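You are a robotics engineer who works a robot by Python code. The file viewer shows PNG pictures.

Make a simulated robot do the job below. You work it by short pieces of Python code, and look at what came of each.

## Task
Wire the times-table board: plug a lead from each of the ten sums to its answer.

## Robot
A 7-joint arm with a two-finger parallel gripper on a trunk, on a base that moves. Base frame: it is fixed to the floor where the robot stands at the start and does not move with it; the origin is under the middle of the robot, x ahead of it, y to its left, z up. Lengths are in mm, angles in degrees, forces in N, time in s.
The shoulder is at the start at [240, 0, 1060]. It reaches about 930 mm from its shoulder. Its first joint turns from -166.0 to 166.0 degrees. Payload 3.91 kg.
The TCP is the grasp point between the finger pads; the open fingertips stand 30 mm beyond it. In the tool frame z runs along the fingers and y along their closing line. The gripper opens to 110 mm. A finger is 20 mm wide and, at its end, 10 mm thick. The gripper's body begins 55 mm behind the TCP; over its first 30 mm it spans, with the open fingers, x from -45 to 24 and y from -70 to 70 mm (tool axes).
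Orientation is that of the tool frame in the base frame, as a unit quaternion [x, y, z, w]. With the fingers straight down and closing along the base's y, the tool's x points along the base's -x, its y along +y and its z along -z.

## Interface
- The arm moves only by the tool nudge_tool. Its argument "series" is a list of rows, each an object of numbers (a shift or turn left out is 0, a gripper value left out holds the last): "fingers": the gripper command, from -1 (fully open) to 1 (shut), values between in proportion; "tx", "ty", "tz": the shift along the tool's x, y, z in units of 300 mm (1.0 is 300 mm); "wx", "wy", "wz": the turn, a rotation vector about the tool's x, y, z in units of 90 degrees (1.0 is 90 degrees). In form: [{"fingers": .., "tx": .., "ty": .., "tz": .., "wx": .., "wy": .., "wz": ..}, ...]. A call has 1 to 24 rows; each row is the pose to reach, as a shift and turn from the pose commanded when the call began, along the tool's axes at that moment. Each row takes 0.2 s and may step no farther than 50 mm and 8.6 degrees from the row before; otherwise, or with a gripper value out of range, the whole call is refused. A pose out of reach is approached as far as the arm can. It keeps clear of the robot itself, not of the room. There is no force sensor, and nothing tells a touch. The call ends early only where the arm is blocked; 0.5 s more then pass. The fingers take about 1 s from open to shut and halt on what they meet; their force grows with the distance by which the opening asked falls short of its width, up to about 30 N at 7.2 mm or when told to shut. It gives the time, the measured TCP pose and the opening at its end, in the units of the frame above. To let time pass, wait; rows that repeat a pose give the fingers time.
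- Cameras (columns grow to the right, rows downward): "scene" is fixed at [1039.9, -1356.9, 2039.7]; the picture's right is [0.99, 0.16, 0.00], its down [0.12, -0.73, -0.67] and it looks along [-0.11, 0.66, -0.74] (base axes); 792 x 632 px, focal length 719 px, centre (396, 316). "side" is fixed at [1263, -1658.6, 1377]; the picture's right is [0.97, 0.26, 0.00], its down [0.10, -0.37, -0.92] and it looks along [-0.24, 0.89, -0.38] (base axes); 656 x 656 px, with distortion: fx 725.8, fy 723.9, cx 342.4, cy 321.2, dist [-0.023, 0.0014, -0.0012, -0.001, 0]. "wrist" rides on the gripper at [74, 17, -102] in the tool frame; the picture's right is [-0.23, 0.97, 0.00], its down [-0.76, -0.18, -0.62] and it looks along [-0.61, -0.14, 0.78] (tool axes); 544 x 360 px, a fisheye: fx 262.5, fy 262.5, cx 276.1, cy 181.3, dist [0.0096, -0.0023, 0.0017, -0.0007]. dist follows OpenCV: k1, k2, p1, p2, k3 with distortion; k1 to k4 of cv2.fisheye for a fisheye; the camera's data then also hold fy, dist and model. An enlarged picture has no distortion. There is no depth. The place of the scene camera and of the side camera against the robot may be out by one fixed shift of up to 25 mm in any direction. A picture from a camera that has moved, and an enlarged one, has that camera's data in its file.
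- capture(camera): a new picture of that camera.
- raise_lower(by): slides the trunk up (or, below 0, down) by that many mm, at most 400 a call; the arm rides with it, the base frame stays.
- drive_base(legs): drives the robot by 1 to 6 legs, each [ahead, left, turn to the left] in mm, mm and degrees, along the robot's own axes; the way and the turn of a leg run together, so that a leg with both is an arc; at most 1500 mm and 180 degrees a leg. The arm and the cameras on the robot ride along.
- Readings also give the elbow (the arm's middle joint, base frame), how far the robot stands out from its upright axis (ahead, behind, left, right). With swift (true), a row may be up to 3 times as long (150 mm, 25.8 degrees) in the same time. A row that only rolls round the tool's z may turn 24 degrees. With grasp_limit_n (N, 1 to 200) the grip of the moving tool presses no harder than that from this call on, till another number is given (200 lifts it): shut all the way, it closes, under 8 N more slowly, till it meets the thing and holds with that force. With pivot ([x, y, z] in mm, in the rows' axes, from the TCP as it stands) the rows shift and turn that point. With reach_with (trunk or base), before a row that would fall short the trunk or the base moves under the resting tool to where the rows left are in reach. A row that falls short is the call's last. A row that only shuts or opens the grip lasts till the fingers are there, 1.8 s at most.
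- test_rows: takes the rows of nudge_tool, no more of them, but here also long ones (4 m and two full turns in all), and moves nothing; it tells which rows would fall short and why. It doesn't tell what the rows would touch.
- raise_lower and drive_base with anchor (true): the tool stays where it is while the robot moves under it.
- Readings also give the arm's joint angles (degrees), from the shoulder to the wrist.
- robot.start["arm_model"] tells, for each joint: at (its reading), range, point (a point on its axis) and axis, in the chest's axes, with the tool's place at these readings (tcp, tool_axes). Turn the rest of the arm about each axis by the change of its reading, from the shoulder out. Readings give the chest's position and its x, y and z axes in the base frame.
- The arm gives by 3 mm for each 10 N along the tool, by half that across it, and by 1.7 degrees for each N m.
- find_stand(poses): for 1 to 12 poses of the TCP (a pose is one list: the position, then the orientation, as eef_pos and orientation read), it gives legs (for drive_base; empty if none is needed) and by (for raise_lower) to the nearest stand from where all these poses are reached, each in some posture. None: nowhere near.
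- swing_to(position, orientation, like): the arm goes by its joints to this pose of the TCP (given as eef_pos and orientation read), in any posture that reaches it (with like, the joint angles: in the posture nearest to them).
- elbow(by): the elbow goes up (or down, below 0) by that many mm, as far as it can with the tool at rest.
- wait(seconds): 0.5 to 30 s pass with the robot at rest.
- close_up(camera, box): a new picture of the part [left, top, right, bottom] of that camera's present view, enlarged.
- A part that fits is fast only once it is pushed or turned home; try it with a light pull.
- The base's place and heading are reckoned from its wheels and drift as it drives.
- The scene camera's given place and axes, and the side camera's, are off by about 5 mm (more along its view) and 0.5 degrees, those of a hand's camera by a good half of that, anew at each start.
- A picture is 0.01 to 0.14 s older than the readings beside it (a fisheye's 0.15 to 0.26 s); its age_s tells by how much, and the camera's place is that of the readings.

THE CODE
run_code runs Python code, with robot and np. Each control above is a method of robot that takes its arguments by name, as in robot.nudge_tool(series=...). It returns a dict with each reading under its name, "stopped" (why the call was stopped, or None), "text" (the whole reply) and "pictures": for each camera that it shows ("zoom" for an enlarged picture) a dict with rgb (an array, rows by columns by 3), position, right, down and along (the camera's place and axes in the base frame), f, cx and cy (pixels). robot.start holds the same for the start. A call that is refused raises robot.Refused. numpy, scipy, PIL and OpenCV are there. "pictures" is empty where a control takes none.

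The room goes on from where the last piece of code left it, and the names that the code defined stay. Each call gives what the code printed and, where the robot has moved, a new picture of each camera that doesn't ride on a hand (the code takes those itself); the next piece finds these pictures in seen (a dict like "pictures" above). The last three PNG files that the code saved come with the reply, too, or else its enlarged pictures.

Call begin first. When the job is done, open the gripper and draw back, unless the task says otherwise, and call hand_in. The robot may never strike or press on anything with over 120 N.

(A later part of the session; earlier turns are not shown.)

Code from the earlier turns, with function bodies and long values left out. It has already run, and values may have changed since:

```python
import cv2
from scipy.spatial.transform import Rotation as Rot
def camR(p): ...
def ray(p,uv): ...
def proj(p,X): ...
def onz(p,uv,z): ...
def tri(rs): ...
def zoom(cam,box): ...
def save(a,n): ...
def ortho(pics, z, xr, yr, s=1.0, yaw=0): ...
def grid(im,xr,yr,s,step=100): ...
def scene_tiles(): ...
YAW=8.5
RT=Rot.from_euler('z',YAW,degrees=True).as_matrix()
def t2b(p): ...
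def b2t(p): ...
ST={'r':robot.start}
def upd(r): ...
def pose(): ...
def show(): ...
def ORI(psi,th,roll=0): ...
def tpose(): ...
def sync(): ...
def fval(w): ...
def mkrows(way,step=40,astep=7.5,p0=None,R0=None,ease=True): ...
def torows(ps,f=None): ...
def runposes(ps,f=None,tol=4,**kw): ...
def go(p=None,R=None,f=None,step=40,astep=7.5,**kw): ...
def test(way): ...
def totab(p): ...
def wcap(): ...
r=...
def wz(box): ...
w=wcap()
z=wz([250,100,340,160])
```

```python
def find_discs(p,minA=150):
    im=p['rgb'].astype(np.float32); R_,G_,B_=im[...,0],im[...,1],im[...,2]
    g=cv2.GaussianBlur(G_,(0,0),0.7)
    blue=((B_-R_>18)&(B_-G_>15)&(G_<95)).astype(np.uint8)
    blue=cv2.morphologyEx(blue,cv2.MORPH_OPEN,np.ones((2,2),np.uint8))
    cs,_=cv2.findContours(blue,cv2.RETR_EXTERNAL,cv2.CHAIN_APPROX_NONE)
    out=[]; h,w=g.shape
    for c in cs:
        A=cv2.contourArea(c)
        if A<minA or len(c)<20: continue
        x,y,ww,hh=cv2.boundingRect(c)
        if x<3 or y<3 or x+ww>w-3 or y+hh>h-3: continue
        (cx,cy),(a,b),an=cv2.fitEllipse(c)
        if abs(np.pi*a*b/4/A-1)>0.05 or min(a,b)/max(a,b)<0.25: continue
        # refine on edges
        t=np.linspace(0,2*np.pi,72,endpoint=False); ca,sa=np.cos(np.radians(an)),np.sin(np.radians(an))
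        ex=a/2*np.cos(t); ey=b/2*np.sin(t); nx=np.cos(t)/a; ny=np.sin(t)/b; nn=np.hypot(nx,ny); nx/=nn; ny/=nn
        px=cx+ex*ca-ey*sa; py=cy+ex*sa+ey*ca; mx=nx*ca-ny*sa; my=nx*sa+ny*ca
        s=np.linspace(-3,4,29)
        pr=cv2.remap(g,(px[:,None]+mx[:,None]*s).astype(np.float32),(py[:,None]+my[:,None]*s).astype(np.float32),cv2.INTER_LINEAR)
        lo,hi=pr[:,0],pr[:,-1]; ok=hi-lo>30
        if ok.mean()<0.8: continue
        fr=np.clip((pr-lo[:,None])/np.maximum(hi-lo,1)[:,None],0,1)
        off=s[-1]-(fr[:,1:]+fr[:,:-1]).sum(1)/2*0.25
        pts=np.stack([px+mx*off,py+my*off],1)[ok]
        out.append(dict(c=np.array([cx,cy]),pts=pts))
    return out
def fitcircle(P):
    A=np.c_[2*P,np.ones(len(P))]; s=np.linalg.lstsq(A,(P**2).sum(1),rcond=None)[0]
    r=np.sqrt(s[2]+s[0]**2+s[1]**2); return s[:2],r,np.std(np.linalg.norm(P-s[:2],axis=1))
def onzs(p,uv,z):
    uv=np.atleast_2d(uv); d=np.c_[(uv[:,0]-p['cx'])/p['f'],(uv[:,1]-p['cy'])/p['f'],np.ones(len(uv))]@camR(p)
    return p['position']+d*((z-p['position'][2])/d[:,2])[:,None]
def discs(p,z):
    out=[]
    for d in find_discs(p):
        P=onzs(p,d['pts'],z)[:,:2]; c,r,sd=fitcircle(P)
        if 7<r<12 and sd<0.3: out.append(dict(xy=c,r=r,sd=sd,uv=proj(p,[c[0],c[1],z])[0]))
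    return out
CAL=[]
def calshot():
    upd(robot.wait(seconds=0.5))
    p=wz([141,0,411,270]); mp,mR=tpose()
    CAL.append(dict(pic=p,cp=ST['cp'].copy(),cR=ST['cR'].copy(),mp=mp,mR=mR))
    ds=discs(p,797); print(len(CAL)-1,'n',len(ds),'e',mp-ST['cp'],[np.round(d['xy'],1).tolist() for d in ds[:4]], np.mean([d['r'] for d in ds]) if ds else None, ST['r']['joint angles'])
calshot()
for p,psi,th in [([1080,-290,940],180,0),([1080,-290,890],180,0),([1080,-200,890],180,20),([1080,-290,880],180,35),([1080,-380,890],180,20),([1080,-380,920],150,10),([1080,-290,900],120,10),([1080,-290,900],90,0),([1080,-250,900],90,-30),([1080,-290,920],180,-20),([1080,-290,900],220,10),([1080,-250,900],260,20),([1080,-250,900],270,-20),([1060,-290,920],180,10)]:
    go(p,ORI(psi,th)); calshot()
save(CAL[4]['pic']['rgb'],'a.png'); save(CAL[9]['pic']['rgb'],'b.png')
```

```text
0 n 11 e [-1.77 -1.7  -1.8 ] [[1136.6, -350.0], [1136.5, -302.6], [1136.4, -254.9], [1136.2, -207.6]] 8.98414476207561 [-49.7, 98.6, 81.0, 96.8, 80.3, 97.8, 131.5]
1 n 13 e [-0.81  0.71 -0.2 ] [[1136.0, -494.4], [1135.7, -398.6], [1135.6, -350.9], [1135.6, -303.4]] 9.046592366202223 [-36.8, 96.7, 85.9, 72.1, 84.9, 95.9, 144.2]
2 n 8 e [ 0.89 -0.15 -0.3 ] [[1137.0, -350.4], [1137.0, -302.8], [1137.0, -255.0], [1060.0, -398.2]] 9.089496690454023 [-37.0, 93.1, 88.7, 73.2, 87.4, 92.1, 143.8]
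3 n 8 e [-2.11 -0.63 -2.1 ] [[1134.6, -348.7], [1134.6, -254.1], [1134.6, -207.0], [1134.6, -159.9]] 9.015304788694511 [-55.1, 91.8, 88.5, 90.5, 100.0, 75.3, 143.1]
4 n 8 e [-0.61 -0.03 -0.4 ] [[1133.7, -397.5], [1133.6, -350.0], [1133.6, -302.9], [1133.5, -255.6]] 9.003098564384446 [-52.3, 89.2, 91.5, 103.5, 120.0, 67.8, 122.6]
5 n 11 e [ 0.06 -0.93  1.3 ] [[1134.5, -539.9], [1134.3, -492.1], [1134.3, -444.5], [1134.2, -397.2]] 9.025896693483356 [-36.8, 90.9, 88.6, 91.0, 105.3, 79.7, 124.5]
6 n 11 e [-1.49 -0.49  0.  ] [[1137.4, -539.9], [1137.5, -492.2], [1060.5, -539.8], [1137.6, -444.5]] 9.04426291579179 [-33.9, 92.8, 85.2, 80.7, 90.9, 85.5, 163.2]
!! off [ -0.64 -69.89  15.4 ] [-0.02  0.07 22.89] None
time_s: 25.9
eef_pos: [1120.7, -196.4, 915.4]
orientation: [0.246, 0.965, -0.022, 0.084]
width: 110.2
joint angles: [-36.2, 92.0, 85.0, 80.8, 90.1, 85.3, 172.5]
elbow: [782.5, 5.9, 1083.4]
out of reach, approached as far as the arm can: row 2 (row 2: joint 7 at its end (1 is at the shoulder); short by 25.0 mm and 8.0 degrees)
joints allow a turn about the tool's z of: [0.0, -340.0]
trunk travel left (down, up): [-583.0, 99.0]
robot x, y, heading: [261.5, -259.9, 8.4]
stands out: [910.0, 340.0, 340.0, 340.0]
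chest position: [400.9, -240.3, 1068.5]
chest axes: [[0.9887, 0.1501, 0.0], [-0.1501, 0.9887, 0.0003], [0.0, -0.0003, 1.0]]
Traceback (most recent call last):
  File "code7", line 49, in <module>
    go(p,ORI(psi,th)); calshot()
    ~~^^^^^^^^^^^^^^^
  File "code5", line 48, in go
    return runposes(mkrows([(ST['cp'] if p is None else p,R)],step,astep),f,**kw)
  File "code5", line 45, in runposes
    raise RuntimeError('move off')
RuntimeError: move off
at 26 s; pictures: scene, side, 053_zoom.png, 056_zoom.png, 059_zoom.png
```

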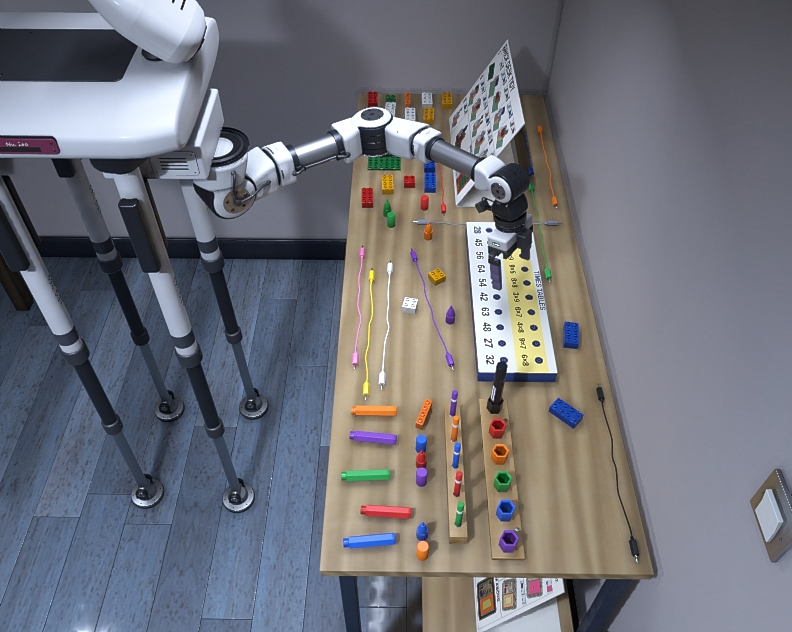

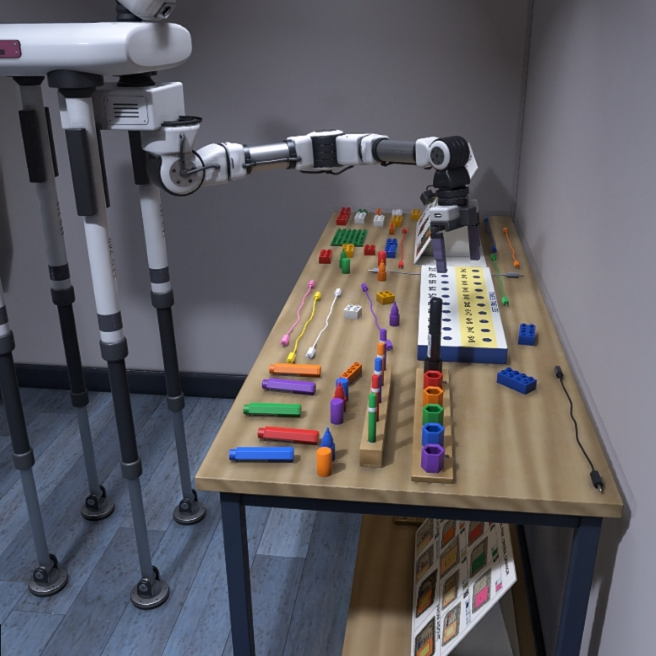

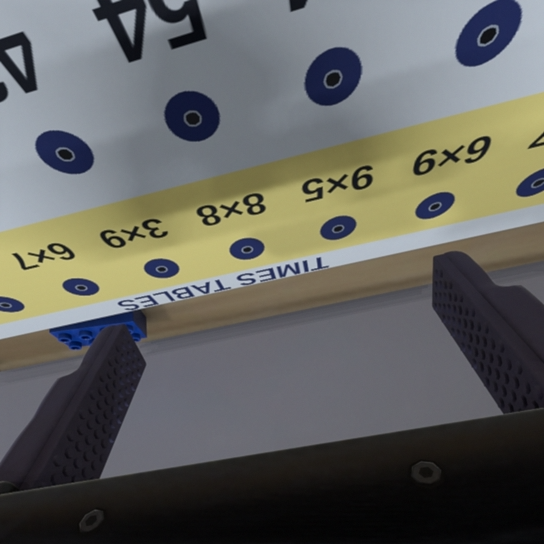

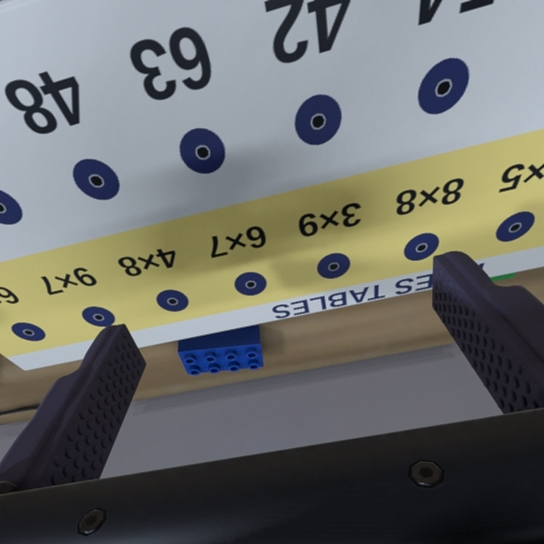

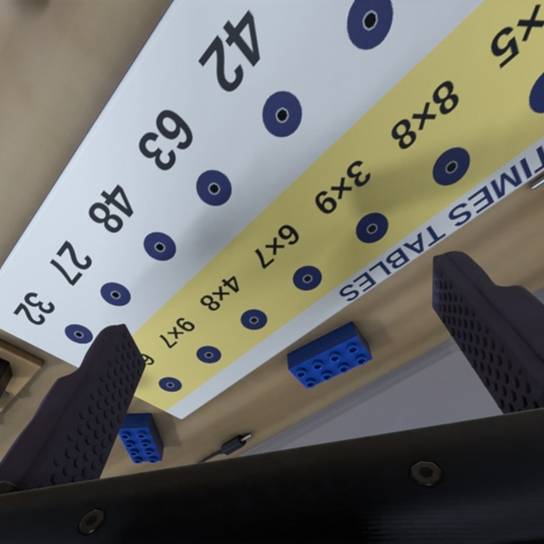

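```python
sync()
AM=robot.start['arm_model']
def fk(q,chest=None):
    r=ST['r']; cpos=np.array(r['chest position']) if chest is None else chest; cax=np.array(r['chest axes']).T
    R=np.eye(3); t=np.zeros(3); pts=[]
    for i in range(7):
        a=np.array(AM['axis'][i]); a=a/np.linalg.norm(a); p=np.array(AM['point'][i])
        pts.append(R@p+t)
        Ri=Rot.from_rotvec(a*np.radians(q[i]-AM['at'][i])).as_matrix()
        t=t+R@(p-Ri@p); R=R@Ri
    P=R@np.array(AM['tcp'])+t; Rt=R@np.array(AM['tool_axes']).T
    return RT.T@(cax@P+cpos), RT.T@cax@Rt, np.array([RT.T@(cax@x+cpos) for x in pts])
P,R_,pts=fk(ST['r']['joint angles']); print(P,tpose()[0],pts); print(np.degrees(Rot.from_matrix(R_@tpose()[1].T).as_rotvec()))
def qb(R): return Rot.from_matrix(RT@R).as_quat().tolist()
_run0=runposes
def runposes(ps,f=None,tol=5,check=True,**kw):
    if f is not None: ST['f']=f
    for i in range(0,len(ps),24):
        ch=ps[i:i+24]; rows=torows(ch,ST['f'])
        if check:
            t=robot.test_rows(series=rows)['text']
            if 'every row is in reach' not in t: raise RuntimeError('reach: '+t)
        r=upd(robot.nudge_tool(series=rows,**kw))
        ST['cp'],ST['cR']=ch[-1]
        p,R=tpose(); e=p-ST['cp']; ea=np.degrees(Rot.from_matrix(R@ST['cR'].T).as_rotvec())
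        ST['e'],ST['ea']=e,ea
        if r['stopped'] or 'out of reach' in r['text'] or np.linalg.norm(e)>tol or np.linalg.norm(ea)>3:
            print('!! off',e,ea,r['stopped']); print(r['text'])
            if r['stopped'] or 'out of reach' in r['text']: sync()
            raise RuntimeError('move off')
    return r
go([1060,-300,930],ORI(180,10)); calshot()
for p,psi,th in [([1080,-290,920],180,-15),([1080,-290,900],220,10),([1080,-250,900],260,20),([1080,-250,900],270,-20),([1060,-290,920],180,10)]:
    go(p,ORI(psi,th)); calshot()
go([880,-290,1060],ORI(180,0)); show()
```

```text
[1079.98 -360.05  915.92] [1079.36 -359.89  915.4 ] [[ 460.98 -296.72 1168.5 ]
 [ 460.98 -296.69 1068.5 ]
 [ 547.92 -232.73 1072.31]
 [ 771.52 -111.93 1084.19]
 [ 878.   -167.28 1095.46]
 [1051.53 -338.49 1117.79]
 [1061.25 -345.86 1048.86]]
[ 0.01 -0.08  0.  ]
7 n 12 e [-0.39  0.09  0.1 ] [[1135.6, -493.1], [1135.6, -398.1], [1135.6, -350.5], [1135.6, -303.1]] 9.023330866473446 [-43.8, 93.8, 85.0, 88.3, 93.6, 87.8, 135.3]
8 n 12 e [ 1.12 -0.59 -0.3 ] [[1137.2, -397.6], [1137.2, -349.7], [1137.1, -302.2], [1137.1, -254.5]] 9.059179287366016 [-27.5, 93.5, 88.1, 53.8, 81.2, 106.8, 152.2]
9 n 10 e [1.14 0.21 1.5 ] [[1135.2, -114.7], [1135.1, -162.0], [1135.2, -209.3], [1135.2, -256.7]] 9.06475440757573 [-38.9, 94.8, 91.0, 80.9, 95.0, 88.1, 97.9]
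10 n 9 e [-0.26  0.87  0.5 ] [[1136.2, -118.3], [1059.6, -118.5], [1136.1, -165.6], [1059.5, -165.6]] 9.0300416766327 [-35.9, 97.4, 96.1, 76.7, 98.6, 95.9, 60.2]
11 n 8 e [ 0.56 -0.37  0.4 ] [[1136.5, -209.7], [1059.4, -209.8], [1136.5, -257.3], [1059.3, -257.4]] 9.126053680814163 [-44.9, 86.1, 80.2, 69.9, 79.0, 89.3, 64.6]
12 n 10 e [ 0.09 -0.58 -0.1 ] [[1136.6, -493.4], [1136.4, -349.9], [1136.3, -302.4], [1136.2, -254.6]] 9.066302660023586 [-44.8, 93.2, 85.2, 88.2, 93.7, 87.5, 136.5]
t 41.8 tcp(table) [ 880.58 -288.83 1058.2 ] z [ 0. -0. -1.] x [-1. -0. -0.] w 110.2 q [-59.7, 104.9, 69.6, 111.8, 68.3, 102.4, 122.8] elbow [ 662.05  -15.73 1172.2 ] base [261.5, -259.9, 8.4] trunk [-583.0, 99.0] stop None
at 42 s; pictures: scene, side, 077_zoom.png, 081_zoom.png, 085_zoom.png
```

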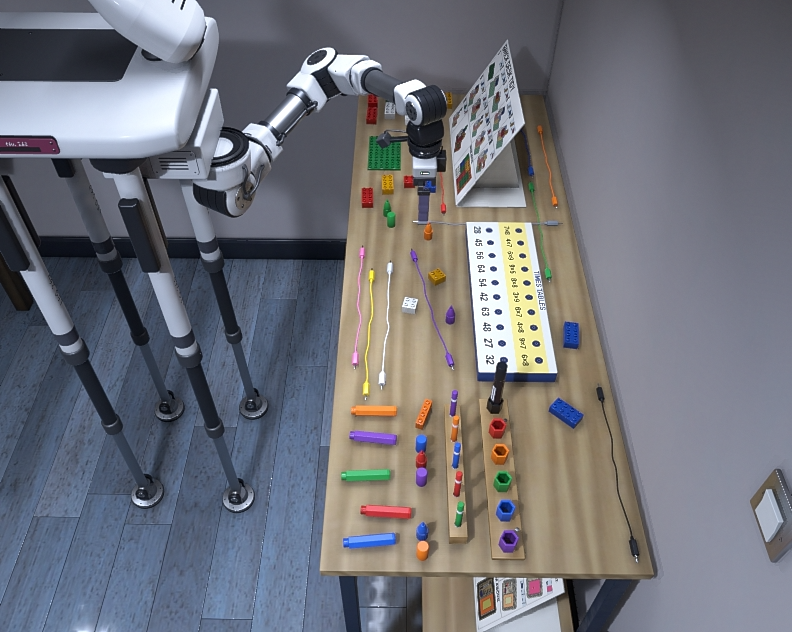

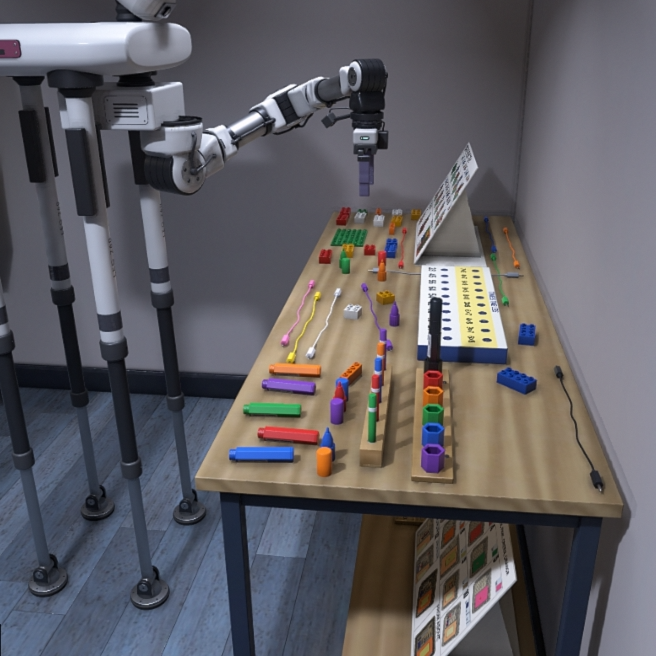

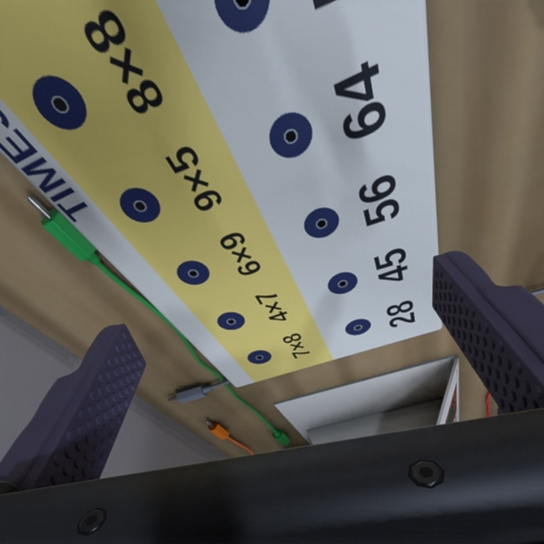

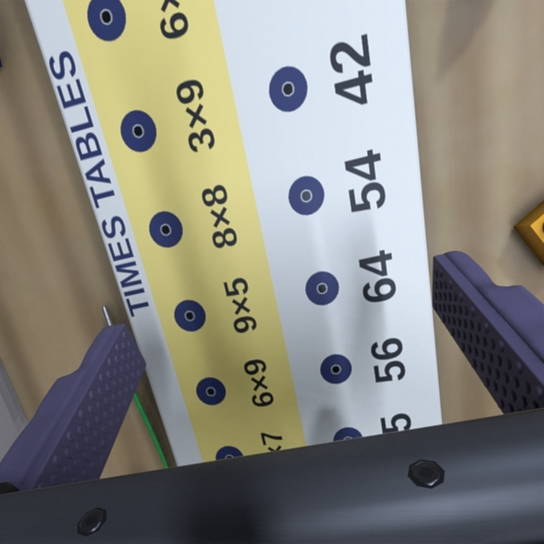

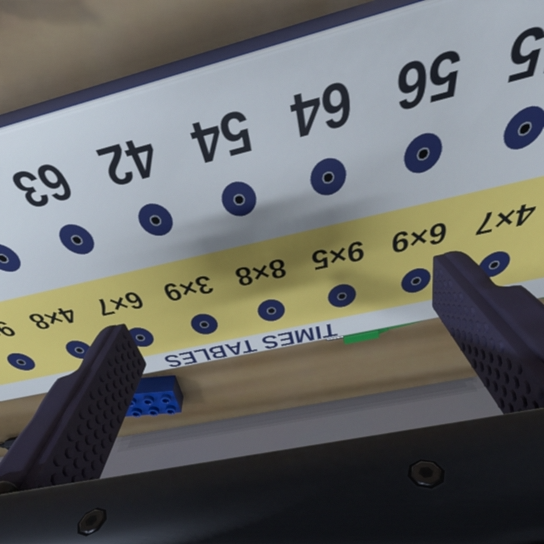

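```python
from scipy.optimize import least_squares
PITCH=47.4; GAP=76.3
def sockidx(xy,u0=1059.5,v0=-113):
    i=int(round((v0-xy[1])/PITCH)); row=int(round((xy[0]-u0)/GAP)); return row,i
for c in CAL:
    c['ds']=discs(c['pic'],797)
    for d in c['ds']: d['id']=sockidx(d['xy'])
    # nominal hand-eye
    p=c['pic']; c['hp']=c['mR'].T@(p['position']-c['mp']); c['hR']=c['mR'].T@camR(p).T
HP0=np.mean([c['hp'] for c in CAL],0); HR0=Rot.from_matrix([c['hR'] for c in CAL]).mean().as_matrix(); print(HP0,np.std([c['hp'] for c in CAL],0),HR0)
def pinproj(p,Cp,CR,X):
    c=(X-Cp)@CR; return np.c_[c[:,0]/c[:,2]*p['f']+p['cx'],c[:,1]/c[:,2]*p['f']+p['cy']]
def bundle(CAL,key='m',sig=0.7,sa=0.08):
    n=len(CAL)
    def res(x,full=False):
        hp=HP0+x[0:3]; hR=HR0@Rot.from_rotvec(np.radians(x[3:6])).as_matrix()
        b0=x[6:9]; bR=Rot.from_rotvec(np.radians(x[9:12])).as_matrix(); pit,gap=x[12:14]
        r1=[];r2=[]
        for k,c in enumerate(CAL):
            d=x[14+6*k:20+6*k]
            tp=c[key+'p']+d[:3]; tR=Rot.from_rotvec(np.radians(d[3:])).as_matrix()@c[key+'R']
            X=np.array([[dd['id'][0]*gap,-dd['id'][1]*pit,0] for dd in c['ds']])@bR.T+b0
            r1.append((pinproj(c['pic'],tp+tR@hp,tR@hR,X)-np.array([dd['uv'] for dd in c['ds']])).ravel()/0.2)
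            r2.append(np.r_[d[:3]/sig,d[3:]/sa])
        if full: return np.concatenate(r1)*0.2
        return np.concatenate(r1+r2+[x[0:3]/4,x[3:6]/0.5,x[9:11]/0.2])
    x0=np.r_[np.zeros(6),1059.5,-113,797,0,0,0,PITCH,GAP,np.zeros(6*n)]
    s=least_squares(res,x0); x=s.x; cov=np.linalg.inv(s.jac.T@s.jac)
    print(key,'he',x[:6],'board',x[6:14],'px rms',res(x,True).std(),'\n sd',np.sqrt(np.diag(cov))[:14]); print(x[14:].reshape(-1,6))
    return x
xm=bundle(CAL,'m'); xc=bundle(CAL[:7],'c'); xc=bundle(CAL[7:],'c')
```

```text
[  73.11   17.88 -102.33] [0.93 1.19 0.71] [[-0.23 -0.76 -0.61]
 [ 0.97 -0.18 -0.14]
 [-0.   -0.62  0.78]]
m he [-1.49 -2.99  3.29 -0.02  0.13  0.21] board [1061.4  -115.86  795.19    0.01   -0.05   -0.17   47.21   76.36] px rms 0.08067144048385333 
 sd [0.45 0.43 0.86 0.06 0.09 0.09 0.48 0.67 0.95 0.06 0.07 0.11 0.17 0.27]
[[ 0.36  0.97  0.89 -0.04 -0.03  0.05]
 [-0.44 -0.94 -0.29 -0.01  0.02  0.02]
 [-0.82 -0.73 -0.01 -0.    0.01  0.01]
 [ 0.89  0.31  1.82 -0.01 -0.06  0.  ]
 [-0.42 -0.67  0.51  0.02 -0.   -0.03]
 [-0.82  0.62 -0.13  0.03  0.05  0.02]
 [ 1.24 -0.55  0.02  0.01 -0.07 -0.08]
 [ 0.11 -0.16  0.01 -0.02  0.03 -0.08]
 [-0.71  0.83  0.17 -0.02  0.05  0.06]
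 [ 0.08 -0.06 -1.83 -0.   -0.   -0.  ]
 [ 0.42 -0.34 -0.26  0.02  0.01  0.15]
 [ 0.37  0.26 -0.85 -0.02 -0.01 -0.03]
 [-0.25  0.47 -0.05  0.02 -0.01 -0.05]]
c he [-2.97 -1.79  2.46  0.14  0.25  0.17] board [1063.09 -113.48  796.49    0.15    0.07   -0.14   47.24   76.39] px rms 0.0819816258602871 
 sd [1.03 1.46 1.24 0.13 0.12 0.12 1.1  1.74 1.42 0.1  0.13 0.14 0.18 0.29]
[[-0.37 -0.12 -0.34  0.04 -0.01  0.03]
 [-0.39  0.17 -0.13  0.04  0.02  0.04]
 [ 0.75 -0.31  0.    0.02 -0.01  0.02]
 [-0.38  0.25 -0.13 -0.01  0.02 -0.  ]
 [ 0.2  -0.12 -0.19  0.02 -0.01  0.08]
 [ 0.29  0.09  0.89 -0.1  -0.01 -0.  ]
 [-0.09  0.05 -0.1  -0.01  0.   -0.18]]
c he [-1.55 -3.02  3.31 -0.08 -0.06  0.34] board [1062.11 -116.48  796.1     0.07    0.     -0.55   47.1    76.18] px rms 0.07917585206890666 
 sd [1.08 0.63 2.07 0.08 0.14 0.15 0.71 2.48 2.09 0.08 0.09 0.19 0.77 1.25]
[[-0.16  0.1   0.34  0.07 -0.08 -0.  ]
 [ 0.07  0.24 -0.03  0.01  0.02  0.05]
 [ 0.7  -0.02 -0.25 -0.06 -0.02 -0.06]
 [-0.26  0.13  0.4  -0.01  0.04  0.04]
 [ 0.12 -0.33 -0.45  0.    0.02  0.05]
 [-0.47 -0.12 -0.02 -0.02  0.03 -0.08]]
at 42 s; pictures: none, as the robot has not moved
```

```python
r=upd(robot.raise_lower(by=70)); sync(); show()
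q=ST['r']['joint angles']; like=[q[0],q[1],q[2],q[3],q[4]-180,-q[5],q[6]-180]
try:
    r=upd(robot.swing_to(position=t2b([880,-290,1130]).tolist(),orientation=qb(ORI(180,0)),like=like)); print(r['text'])
except robot.Refused as e: print('refused',e)
sync(); show()
```

```text
t 43.2 tcp(table) [ 881.14 -289.82 1127.7 ] z [-0. -0. -1.] x [-1. -0.  0.] w 110.2 q [-59.7, 105.3, 69.9, 111.5, 68.0, 102.1, 123.0] elbow [ 660.11  -15.84 1244.6 ] base [261.5, -259.8, 8.4] trunk [-653.0, 29.0] stop None
time_s: 50.7
eef_pos: [912.3, -155.5, 1129.5]
orientation: [-0.077, 0.997, -0.002, 0.002]
width: 110.2
joint angles: [-59.0, 102.7, 68.4, 111.9, -110.5, -104.3, -58.1]
elbow: [661.7, 83.5, 1231.8]
trunk travel left (down, up): [-653.0, 29.0]
robot x, y, heading: [261.5, -259.9, 8.4]
stands out: [709.0, 340.0, 348.0, 340.0]
chest position: [401.4, -240.6, 1139.4]
chest axes: [[0.9887, 0.1502, 0.0001], [-0.1502, 0.9887, 0.0001], [0.0, -0.0001, 1.0]]
t 50.7 tcp(table) [ 879.29 -288.64 1129.5 ] z [ 0. -0. -1.] x [-1.   -0.01 -0.  ] w 110.2 q [-59.0, 102.7, 68.4, 111.9, -110.5, -104.3, -58.1] elbow [ 666.77  -15.22 1231.8 ] base [261.5, -259.9, 8.4] trunk [-653.0, 29.0] stop None
at 51 s; pictures: scene, side
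```

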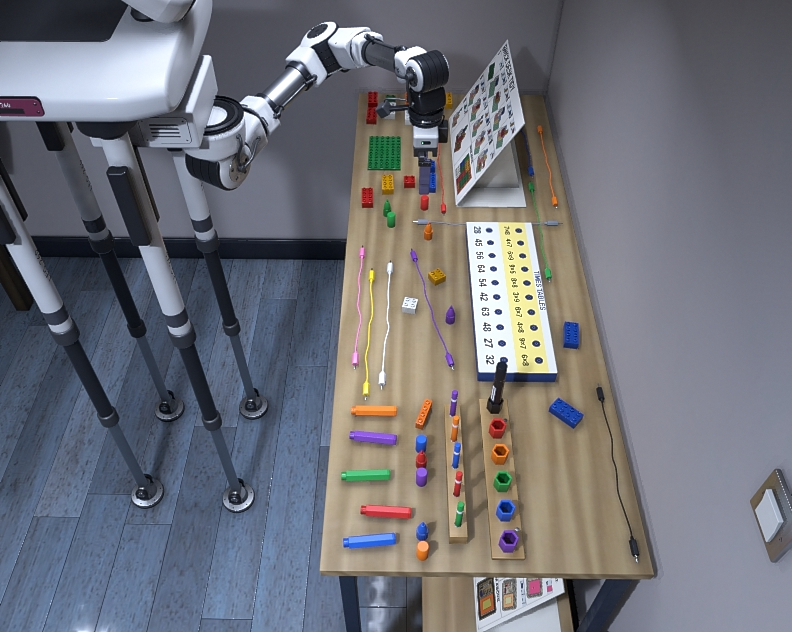

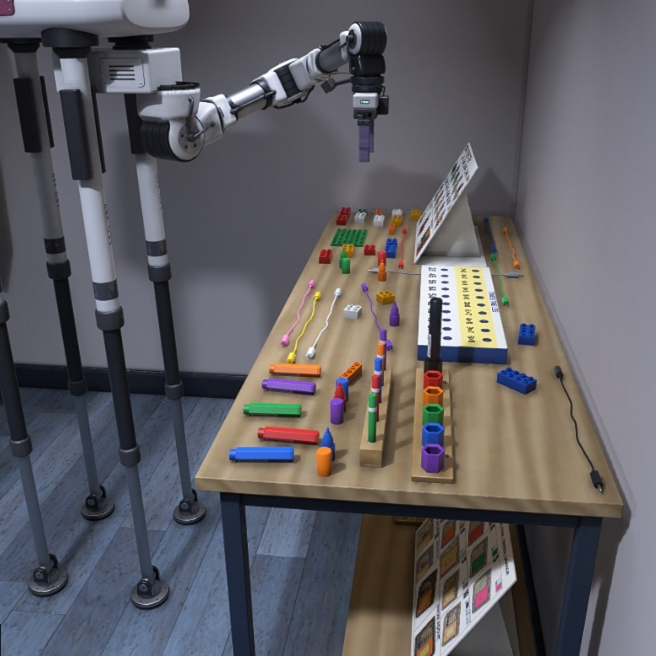

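```python
LOG=[]
def runposes(ps,f=None,tol=5,check=True,free=True,**kw):
    if f is not None: ST['f']=f
    for i in range(0,len(ps),24):
        ch=ps[i:i+24]; rows=torows(ch,ST['f'])
        if check:
            t=robot.test_rows(series=rows)['text']
            if 'every row is in reach' not in t: raise RuntimeError('reach: '+t)
        r=upd(robot.nudge_tool(series=rows,**kw))
        ST['cp'],ST['cR']=ch[-1]
        p,R=tpose(); e=p-ST['cp']; ea=np.degrees(Rot.from_matrix(R@ST['cR'].T).as_rotvec())
        ST['e'],ST['ea']=e,ea
        if r['stopped'] or 'out of reach' in r['text'] or np.linalg.norm(e)>tol or np.linalg.norm(ea)>3:
            print('!! off',e,ea,r['stopped']); print(r['text'])
            if r['stopped'] or 'out of reach' in r['text']: sync(); LOG.clear()
            raise RuntimeError('move off')
        if free: LOG.append((ST['cp'].copy(),e,ea))
    return r
def recenter(n=30):
    L=LOG[-n:]
    ea=np.mean([l[2] for l in L],0); dR=Rot.from_rotvec(np.radians(ea)).as_matrix()
    c=np.mean([l[0] for l in L],0); e=np.mean([l[1] for l in L],0)
    ST['cp']=c+e+dR@(ST['cp']-c); ST['cR']=dR@ST['cR']
    print('recenter',len(L),e,ea,'sd',np.std([l[1] for l in L],0),np.std([l[2] for l in L],0)); LOG.clear()
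go([950,-290,1000],ORI(180,0),f=fval(30))
for p,psi,th in [([960,-290,980],185,3),([1000,-290,960],175,5),([1040,-300,950],180,8),([1060,-290,930],177,10),([1050,-280,940],183,2)]: go(p,ORI(psi,th))
recenter()
CAL1=CAL; CAL=[]
for p,psi,th in [([1080,-290,920],180,0),([1080,-200,880],180,20),([1060,-290,860],180,35),([1080,-380,880],180,30),([1080,-380,900],140,10),([1080,-330,880],90,20),([1080,-290,880],90,-10),([1060,-290,870],90,-35),([1060,-290,900],150,-10),([1060,-290,900],220,10),([1080,-250,880],270,20),([1080,-290,880],270,-10),([1080,-290,870],270,-40),([1060,-290,920],200,10)]:
    go(p,ORI(psi,th)); calshot()
save(CAL[2]['pic']['rgb'],'a.png'); save(CAL[7]['pic']['rgb'],'b.png')
```

```text
recenter 6 [ 0.36 -1.39 -1.02] [ 0.21  0.21 -0.26] sd [0.32 0.66 0.72] [0.1  0.18 0.11]
0 n 11 e [ 0.6  -0.01  1.2 ] [[1137.0, -445.9], [1137.0, -398.0], [1136.9, -302.3], [1136.9, -207.0]] 9.0987697803003 [-37.0, 91.2, 92.3, 73.4, -91.5, -88.2, -36.3]
1 n 9 e [ 0.97 -0.28  0.5 ] [[1135.2, -352.1], [1135.1, -304.3], [1134.9, -209.0], [1134.7, -161.3]] 9.065267703745606 [-54.7, 86.0, 95.8, 89.3, -74.0, -67.9, -37.7]
2 n 9 e [-0.46 -1.61  2.7 ] [[1134.2, -444.8], [1134.0, -397.3], [1133.7, -349.8], [1133.6, -302.6]] 8.97745645618042 [-54.0, 81.4, 99.8, 105.1, -48.6, -63.1, -61.6]
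3 n 9 e [-0.98  0.24 -1.  ] [[1132.6, -491.6], [1132.5, -444.1], [1132.5, -396.8], [1132.4, -349.5]] 9.019726956520028 [-39.7, 83.1, 95.7, 97.2, -55.7, -70.5, -63.6]
4 n 8 e [-0.54 -1.55  0.2 ] [[1059.5, -538.2], [1136.6, -442.8], [1059.7, -490.4], [1059.8, -442.7]] 9.059953404033216 [-34.1, 86.1, 91.8, 80.2, -85.4, -77.9, -6.3]
5 n 8 e [-0.7  -0.56  2.3 ] [[1063.6, -489.2], [1063.7, -442.1], [1063.8, -395.1], [1140.2, -394.9]] 9.001574861869138 [-39.5, 80.1, 87.2, 72.1, -97.0, -79.1, 59.5]
6 n 7 e [-0.62  1.29  0.7 ] [[1061.1, -350.8], [1061.3, -303.1], [1138.6, -303.2], [1061.4, -255.1]] 9.15677917478971 [-33.3, 90.0, 98.8, 72.7, -84.9, -87.9, 50.2]
7 n 8 e [-1.17  0.41  2.2 ] [[1063.4, -304.1], [1140.5, -304.1], [1063.3, -256.2], [1140.5, -256.3]] 9.152700295995647 [-24.2, 91.8, 109.7, 73.5, -74.7, -98.4, 40.5]
8 n 9 e [-0.54  0.62 -1.1 ] [[1060.4, -493.2], [1060.4, -445.4], [1137.1, -350.0], [1137.0, -255.1]] 9.048597015007928 [-33.7, 88.8, 93.7, 69.7, -91.4, -96.1, -5.9]
9 n 9 e [-0.73  0.65 -0.9 ] [[1136.3, -114.3], [1136.6, -256.7], [1059.2, -114.5], [1059.2, -161.8]] 9.069876478315269 [-41.6, 89.5, 93.3, 86.6, -79.8, -85.7, -85.5]
10 n 5 e [-2.01  0.02  1.2 ] [[1136.2, -212.9], [1059.5, -213.1], [1136.1, -260.2], [1059.4, -260.2]] 9.07954296591642 [-34.2, 89.3, 96.9, 73.3, -75.8, -95.6, -128.9]
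11 n 5 e [-1.08  0.24  1.  ] [[1137.0, -306.5], [1059.8, -306.6], [1137.0, -354.1], [1059.8, -354.1]] 9.16402178804884 [-40.0, 81.0, 84.2, 72.8, -88.1, -87.4, -121.7]
12 n 7 e [-0.59  0.78  0.3 ] [[1137.0, -351.1], [1059.5, -351.2], [1137.0, -399.2], [1059.6, -399.3]] 9.173941515374898 [-44.4, 69.4, 73.4, 66.3, -102.4, -83.7, -106.9]
13 n 11 e [ 0.38 -0.73  0.7 ] [[1135.5, -114.1], [1135.6, -161.2], [1135.9, -255.9], [1136.1, -351.0]] 9.053332152631313 [-43.3, 86.3, 87.2, 88.0, -77.5, -88.4, -64.4]
at 87 s; pictures: scene, side, a.png, b.png
```

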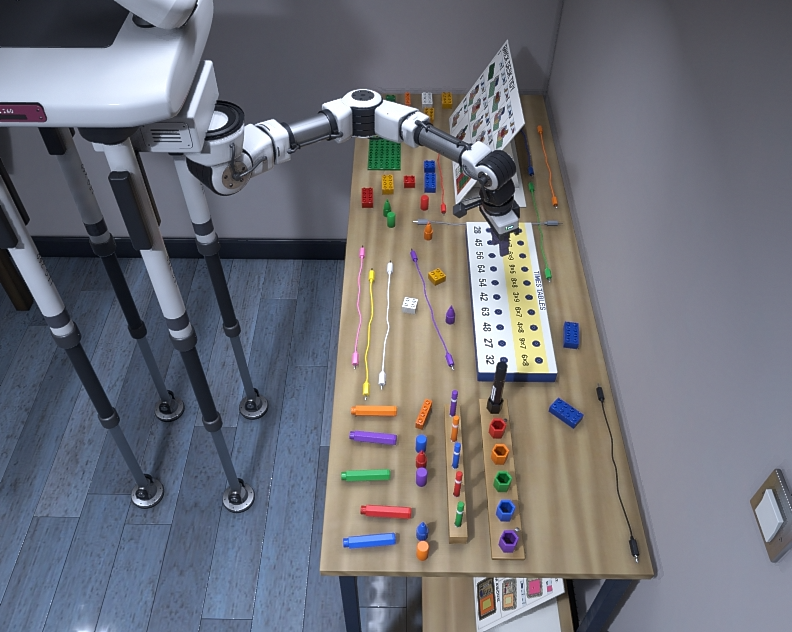

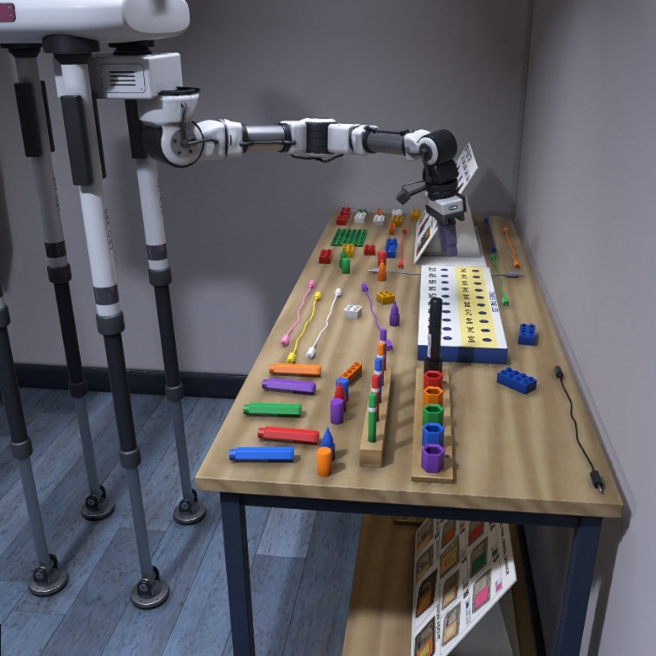

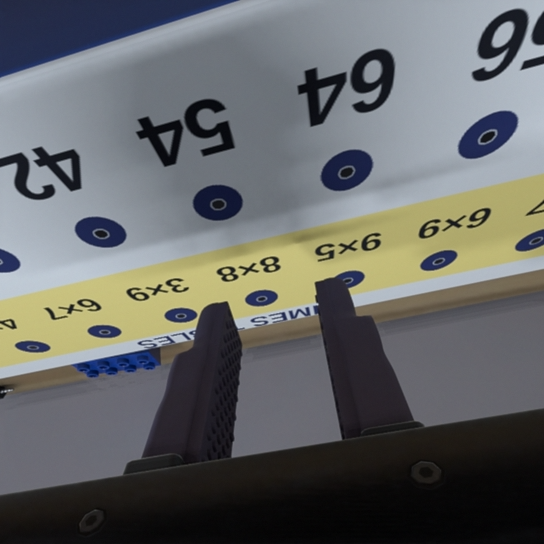

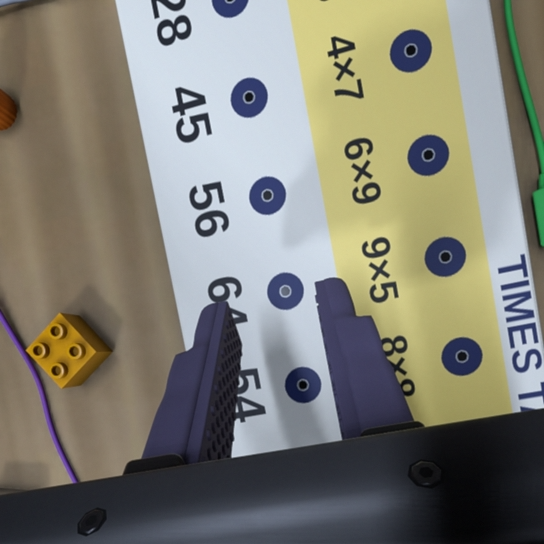

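```python
for c in CAL:
    c['ds']=discs(c['pic'],797)
    for d in c['ds']: d['id']=sockidx(d['xy'])
xc=bundle(CAL,'c',sig=0.4)
xm=bundle(CAL1+CAL,'m',sig=0.8)
print(np.mean([c['mp']-c['cp'] for c in CAL],0), np.mean([l[1] for l in LOG],0), np.mean([l[2] for l in LOG],0))
```

```text
c he [-2.09 -3.31  2.92  0.04  0.15  0.14] board [1061.54 -115.98  795.3    -0.01   -0.     -0.03   47.11   76.22] px rms 0.09443842435949554 
 sd [0.22 0.2  0.38 0.04 0.06 0.06 0.26 0.44 0.42 0.04 0.04 0.07 0.11 0.18]
[[ 1.09  0.52  0.02  0.21 -0.1   0.2 ]
 [-0.05 -0.   -0.81 -0.06  0.01 -0.14]
 [-0.13 -0.8   0.62 -0.13 -0.07  0.02]
 [-0.32  0.5  -0.68  0.19  0.03 -0.03]
 [-0.68 -0.41 -0.19  0.06  0.04  0.09]
 [ 0.03 -0.6   0.11 -0.11  0.    0.01]
 [ 0.11  0.56 -0.1   0.03 -0.    0.04]
 [ 0.1   0.01  0.1   0.04  0.    0.02]
 [-0.1   0.2  -0.11 -0.11  0.05  0.09]
 [-0.03  0.17 -0.01 -0.05 -0.01 -0.04]
 [-0.56 -0.05  0.43  0.01  0.03 -0.02]
 [ 0.27 -0.17  0.41  0.   -0.02 -0.12]
 [ 0.17  0.18  0.12  0.03 -0.09 -0.17]
 [ 0.09 -0.1   0.08 -0.1   0.09  0.08]]
m he [-1.74 -3.12  2.71  0.02  0.17  0.19] board [1061.16 -116.04  796.18    0.     -0.01   -0.12   47.11   76.21] px rms 0.08218029136381798 
 sd [0.28 0.25 0.57 0.03 0.05 0.05 0.3  0.55 0.61 0.03 0.04 0.07 0.14 0.22]
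[[ 0.5   1.06  0.89 -0.06 -0.03  0.05]
 [-0.53 -0.78 -0.33 -0.02  0.02  0.02]
 [-0.95 -0.56  0.06 -0.01  0.01  0.01]
 [ 0.95  0.32  1.91 -0.01 -0.06  0.  ]
 [-0.12 -0.47  0.7   0.02 -0.   -0.03]
 [-0.62  1.   -0.05  0.02  0.05  0.02]
 [ 1.31 -0.24  0.05 -0.01 -0.06 -0.08]
 [ 0.19  0.03  0.01 -0.03  0.03 -0.08]
 [-1.    0.99  0.22 -0.04  0.05  0.07]
 [ 0.07  0.19 -1.8   0.01 -0.01 -0.01]
 [ 0.33 -0.01 -0.18  0.05  0.02  0.15]
 [ 0.27  0.15 -0.78 -0.02 -0.01 -0.02]
 [-0.2   0.63 -0.03  0.01 -0.01 -0.05]
 [ 0.01 -0.04 -0.59  0.04  0.01 -0.06]
 [-1.17 -0.02 -0.61 -0.06  0.01 -0.01]
 [-0.01  0.51 -1.27 -0.04  0.03  0.04]
 [ 0.24 -0.11  1.1   0.03 -0.05  0.04]
 [-0.93  0.5   0.31  0.02  0.02 -0.01]
 [-0.28 -0.47 -1.52 -0.01  0.   -0.05]
 [-0.35 -0.85 -0.25  0.01  0.01 -0.05]
 [ 0.5  -0.58 -1.52  0.01 -0.02  0.02]
 [-0.06 -0.68  1.48  0.05  0.   -0.1 ]
 [ 0.45 -0.47  1.56 -0.01 -0.04 -0.07]
 [ 0.84  0.33  0.   -0.01 -0.02  0.08]
 [ 0.63 -0.37 -0.04  0.01  0.01  0.03]
 [ 0.23 -0.67  0.49 -0.03  0.01  0.06]
 [-0.29  0.6   0.2   0.1  -0.01  0.04]]
[-0.53 -0.03  0.71] [-0.55  0.01  0.7 ] [-0.02 -0.02 -0.09]
at 87 s; pictures: none, as the robot has not moved
```

```python
recenter()
HP=HP0+np.array([-1.95,-3.25,2.85]); HR=HR0@Rot.from_rotvec(np.radians([0.03,0.16,0.17])).as_matrix()
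BRD=dict(o=np.array([1061.15,-116.0,796.0]),yaw=-0.09); PITCH=47.11; GAP=76.21
def sock(row,i):
    """row 0: answers, 1: sums"""
    return BRD['o']+Rot.from_euler('z',BRD['yaw'],degrees=True).apply([row*GAP,-i*PITCH,0])
def fixcam(p,tp=None,tR=None):
    tp=ST['cp'] if tp is None else tp; tR=ST['cR'] if tR is None else tR
    q=dict(p); C=tR@HR
    q['position']=tp+tR@HP; q['right'],q['down'],q['along']=C[:,0].copy(),C[:,1].copy(),C[:,2].copy(); q['tp']=tp.copy(); q['tR']=tR.copy()
    return q
def wz(box): return fixcam(zoom('wrist',box))
def wcap(): return fixcam(robot.capture(camera='wrist')['pictures']['wrist'])
WK={k:robot.start['pictures']['wrist'][k] for k in ('f','fy','cx','cy','dist','model')}
def wlook(X,half=45):
    """enlarged wrist picture around table point X"""
    uv=proj(fixcam(WK),X)[0]
    c=np.clip(uv,[half,half],[544-half,360-half])
    return wz([round(c[0]-half),round(c[1]-half),round(c[0]+half),round(c[1]+half)])
def settle(t=0.5): return upd(robot.wait(seconds=t))
print(b2t([854,-415,767]),b2t([811,-67,767]))
go([900,-400,950],ORI(230,-10)); go([783,-500,860],ORI(270,-25)); settle(); show()
A1=wlook([783,-537,767],30); save(A1['rgb'],'a.png')
go([783,-520,830],ORI(270,-45)); settle(); show()
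A2=wlook([783,-537,767],45); save(A2['rgb'],'b.png')
go([800,-520,850],ORI(200,-5)); settle(); show()
A3=wlook([783,-537,767],40); save(A3['rgb'],'c.png')
```

```text
recenter 14 [-0.55  0.01  0.7 ] [-0.02 -0.02 -0.09] sd [0.77 0.83 1.14] [0.14 0.13 0.14]
[ 783.28 -536.67  767.  ] [ 792.19 -186.14  767.  ]
t 90.4 tcp(table) [ 782.89 -500.01  860.5 ] z [-0.   -0.43 -0.9 ] x [ 0.   -0.9   0.43] w 29.8 q [-50.2, 63.7, 94.2, 132.7, -71.9, -79.9, -170.7] elbow [691.77 -70.53 966.  ] base [261.5, -259.9, 8.4] trunk [-645.0, 38.0] stop None
t 91.9 tcp(table) [ 783.76 -520.57  830.6 ] z [-0.   -0.71 -0.71] x [-0.   -0.71  0.71] w 29.8 q [-62.8, 52.8, 103.4, 130.1, -71.3, -63.2, -154.8] elbow [618.83 -61.34 904.5 ] base [261.5, -259.9, 8.4] trunk [-645.0, 38.0] stop None
t 95.0 tcp(table) [ 800.8  -519.57  849.9 ] z [-0.08 -0.03 -1.  ] x [-0.94 -0.34  0.09] w 29.8 q [-29.1, 79.4, 95.9, 119.3, -82.7, -88.4, -110.4] elbow [ 787.44 -157.02 1061.8 ] base [261.5, -259.9, 8.4] trunk [-645.0, 38.0] stop None
at 95 s; pictures: scene, side, a.png, b.png, c.png
```

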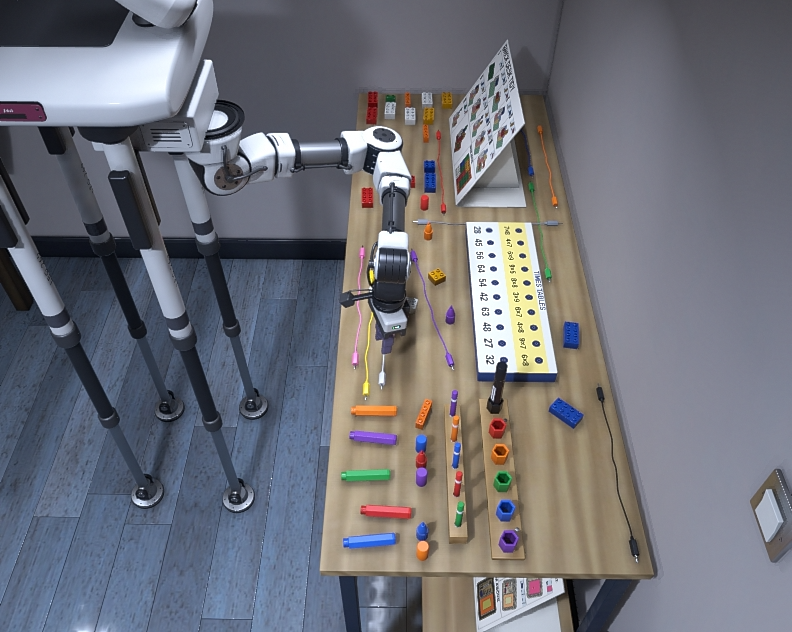

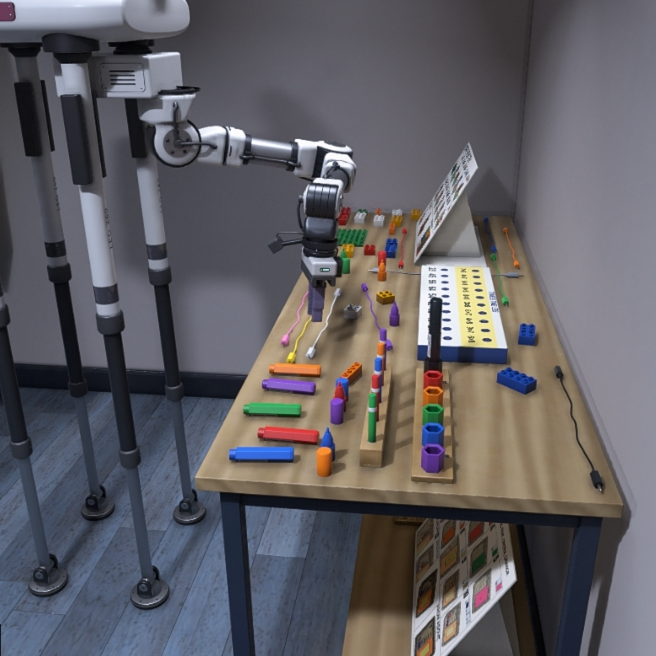

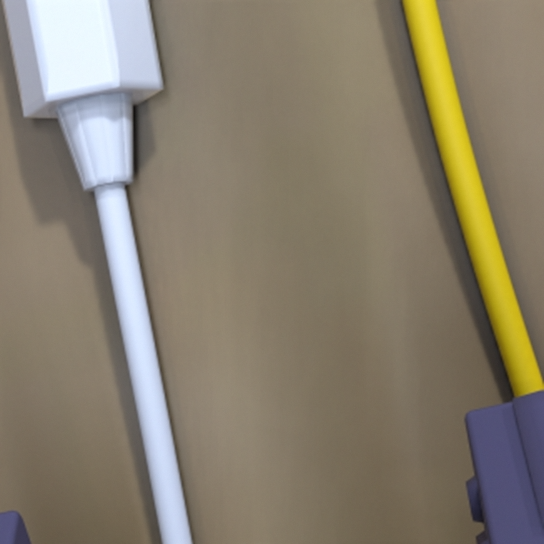

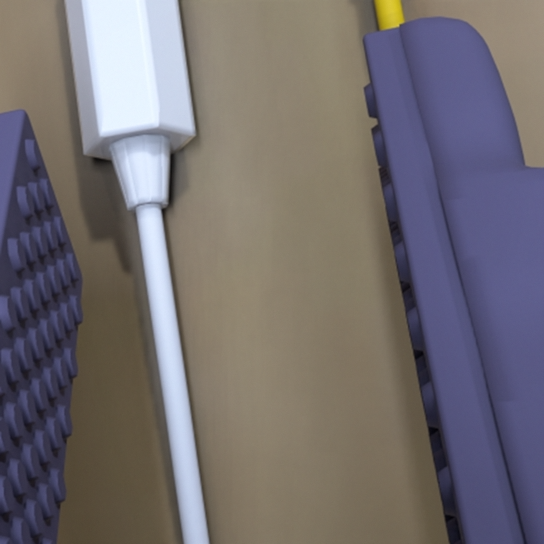

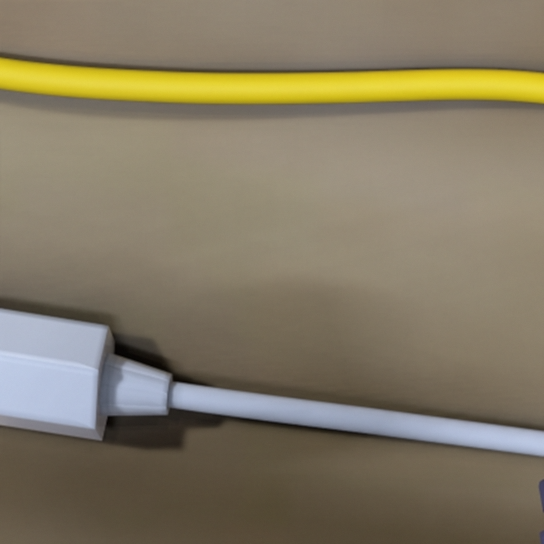

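```python
X,e=tri([ray(A1,(109,186)),ray(A2,(149,206)),ray(A3,(172,395))]); print('relief end',X,e)
A4=wlook(X+[0,-25,0],45); save(A4['rgb'],'a.png')
go([800,-540,860],ORI(200,-5));settle()
go([790,-545,850],ORI(230,-30)); settle(); show()
A5=wlook(X+[0,-25,0],45); save(A5['rgb'],'b.png')
go([830,-400,950],ORI(180,0))
r=upd(robot.elbow(by=200)); print(r['text']); print(tpose()[0]-ST['cp'])
```

```text
relief end [ 796.59 -548.96  768.18] [0.596683881147996, 0.5444674574304826, 0.3206918824593142]
t 98.1 tcp(table) [ 790.68 -543.95  850.9 ] z [-0.33 -0.38 -0.87] x [-0.55 -0.67  0.5 ] w 29.8 q [-36.9, 67.6, 91.9, 115.7, -92.8, -79.7, -127.2] elbow [ 750.7  -123.42  988.4 ] base [261.5, -259.9, 8.4] trunk [-645.0, 38.0] stop None
time_s: 101.7
eef_pos: [880.9, -274.0, 951.5]
orientation: [-0.074, 0.997, -0.001, -0.001]
width: 29.8
joint angles: [-44.7, 120.5, 103.4, 127.0, -108.9, -62.3, -73.8]
elbow: [715.5, 7.0, 1315.1]
trunk travel left (down, up): [-650.0, 32.0]
robot x, y, heading: [261.5, -259.9, 8.4]
stands out: [654.0, 340.0, 340.0, 340.0]
chest position: [400.5, -240.4, 1137.7]
chest axes: [[0.9887, 0.1502, 0.0002], [-0.1502, 0.9887, 0.0002], [-0.0002, -0.0003, 1.0]]
[ 0.72 -1.2   1.5 ]
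at 102 s; pictures: scene, side, a.png, b.png
```

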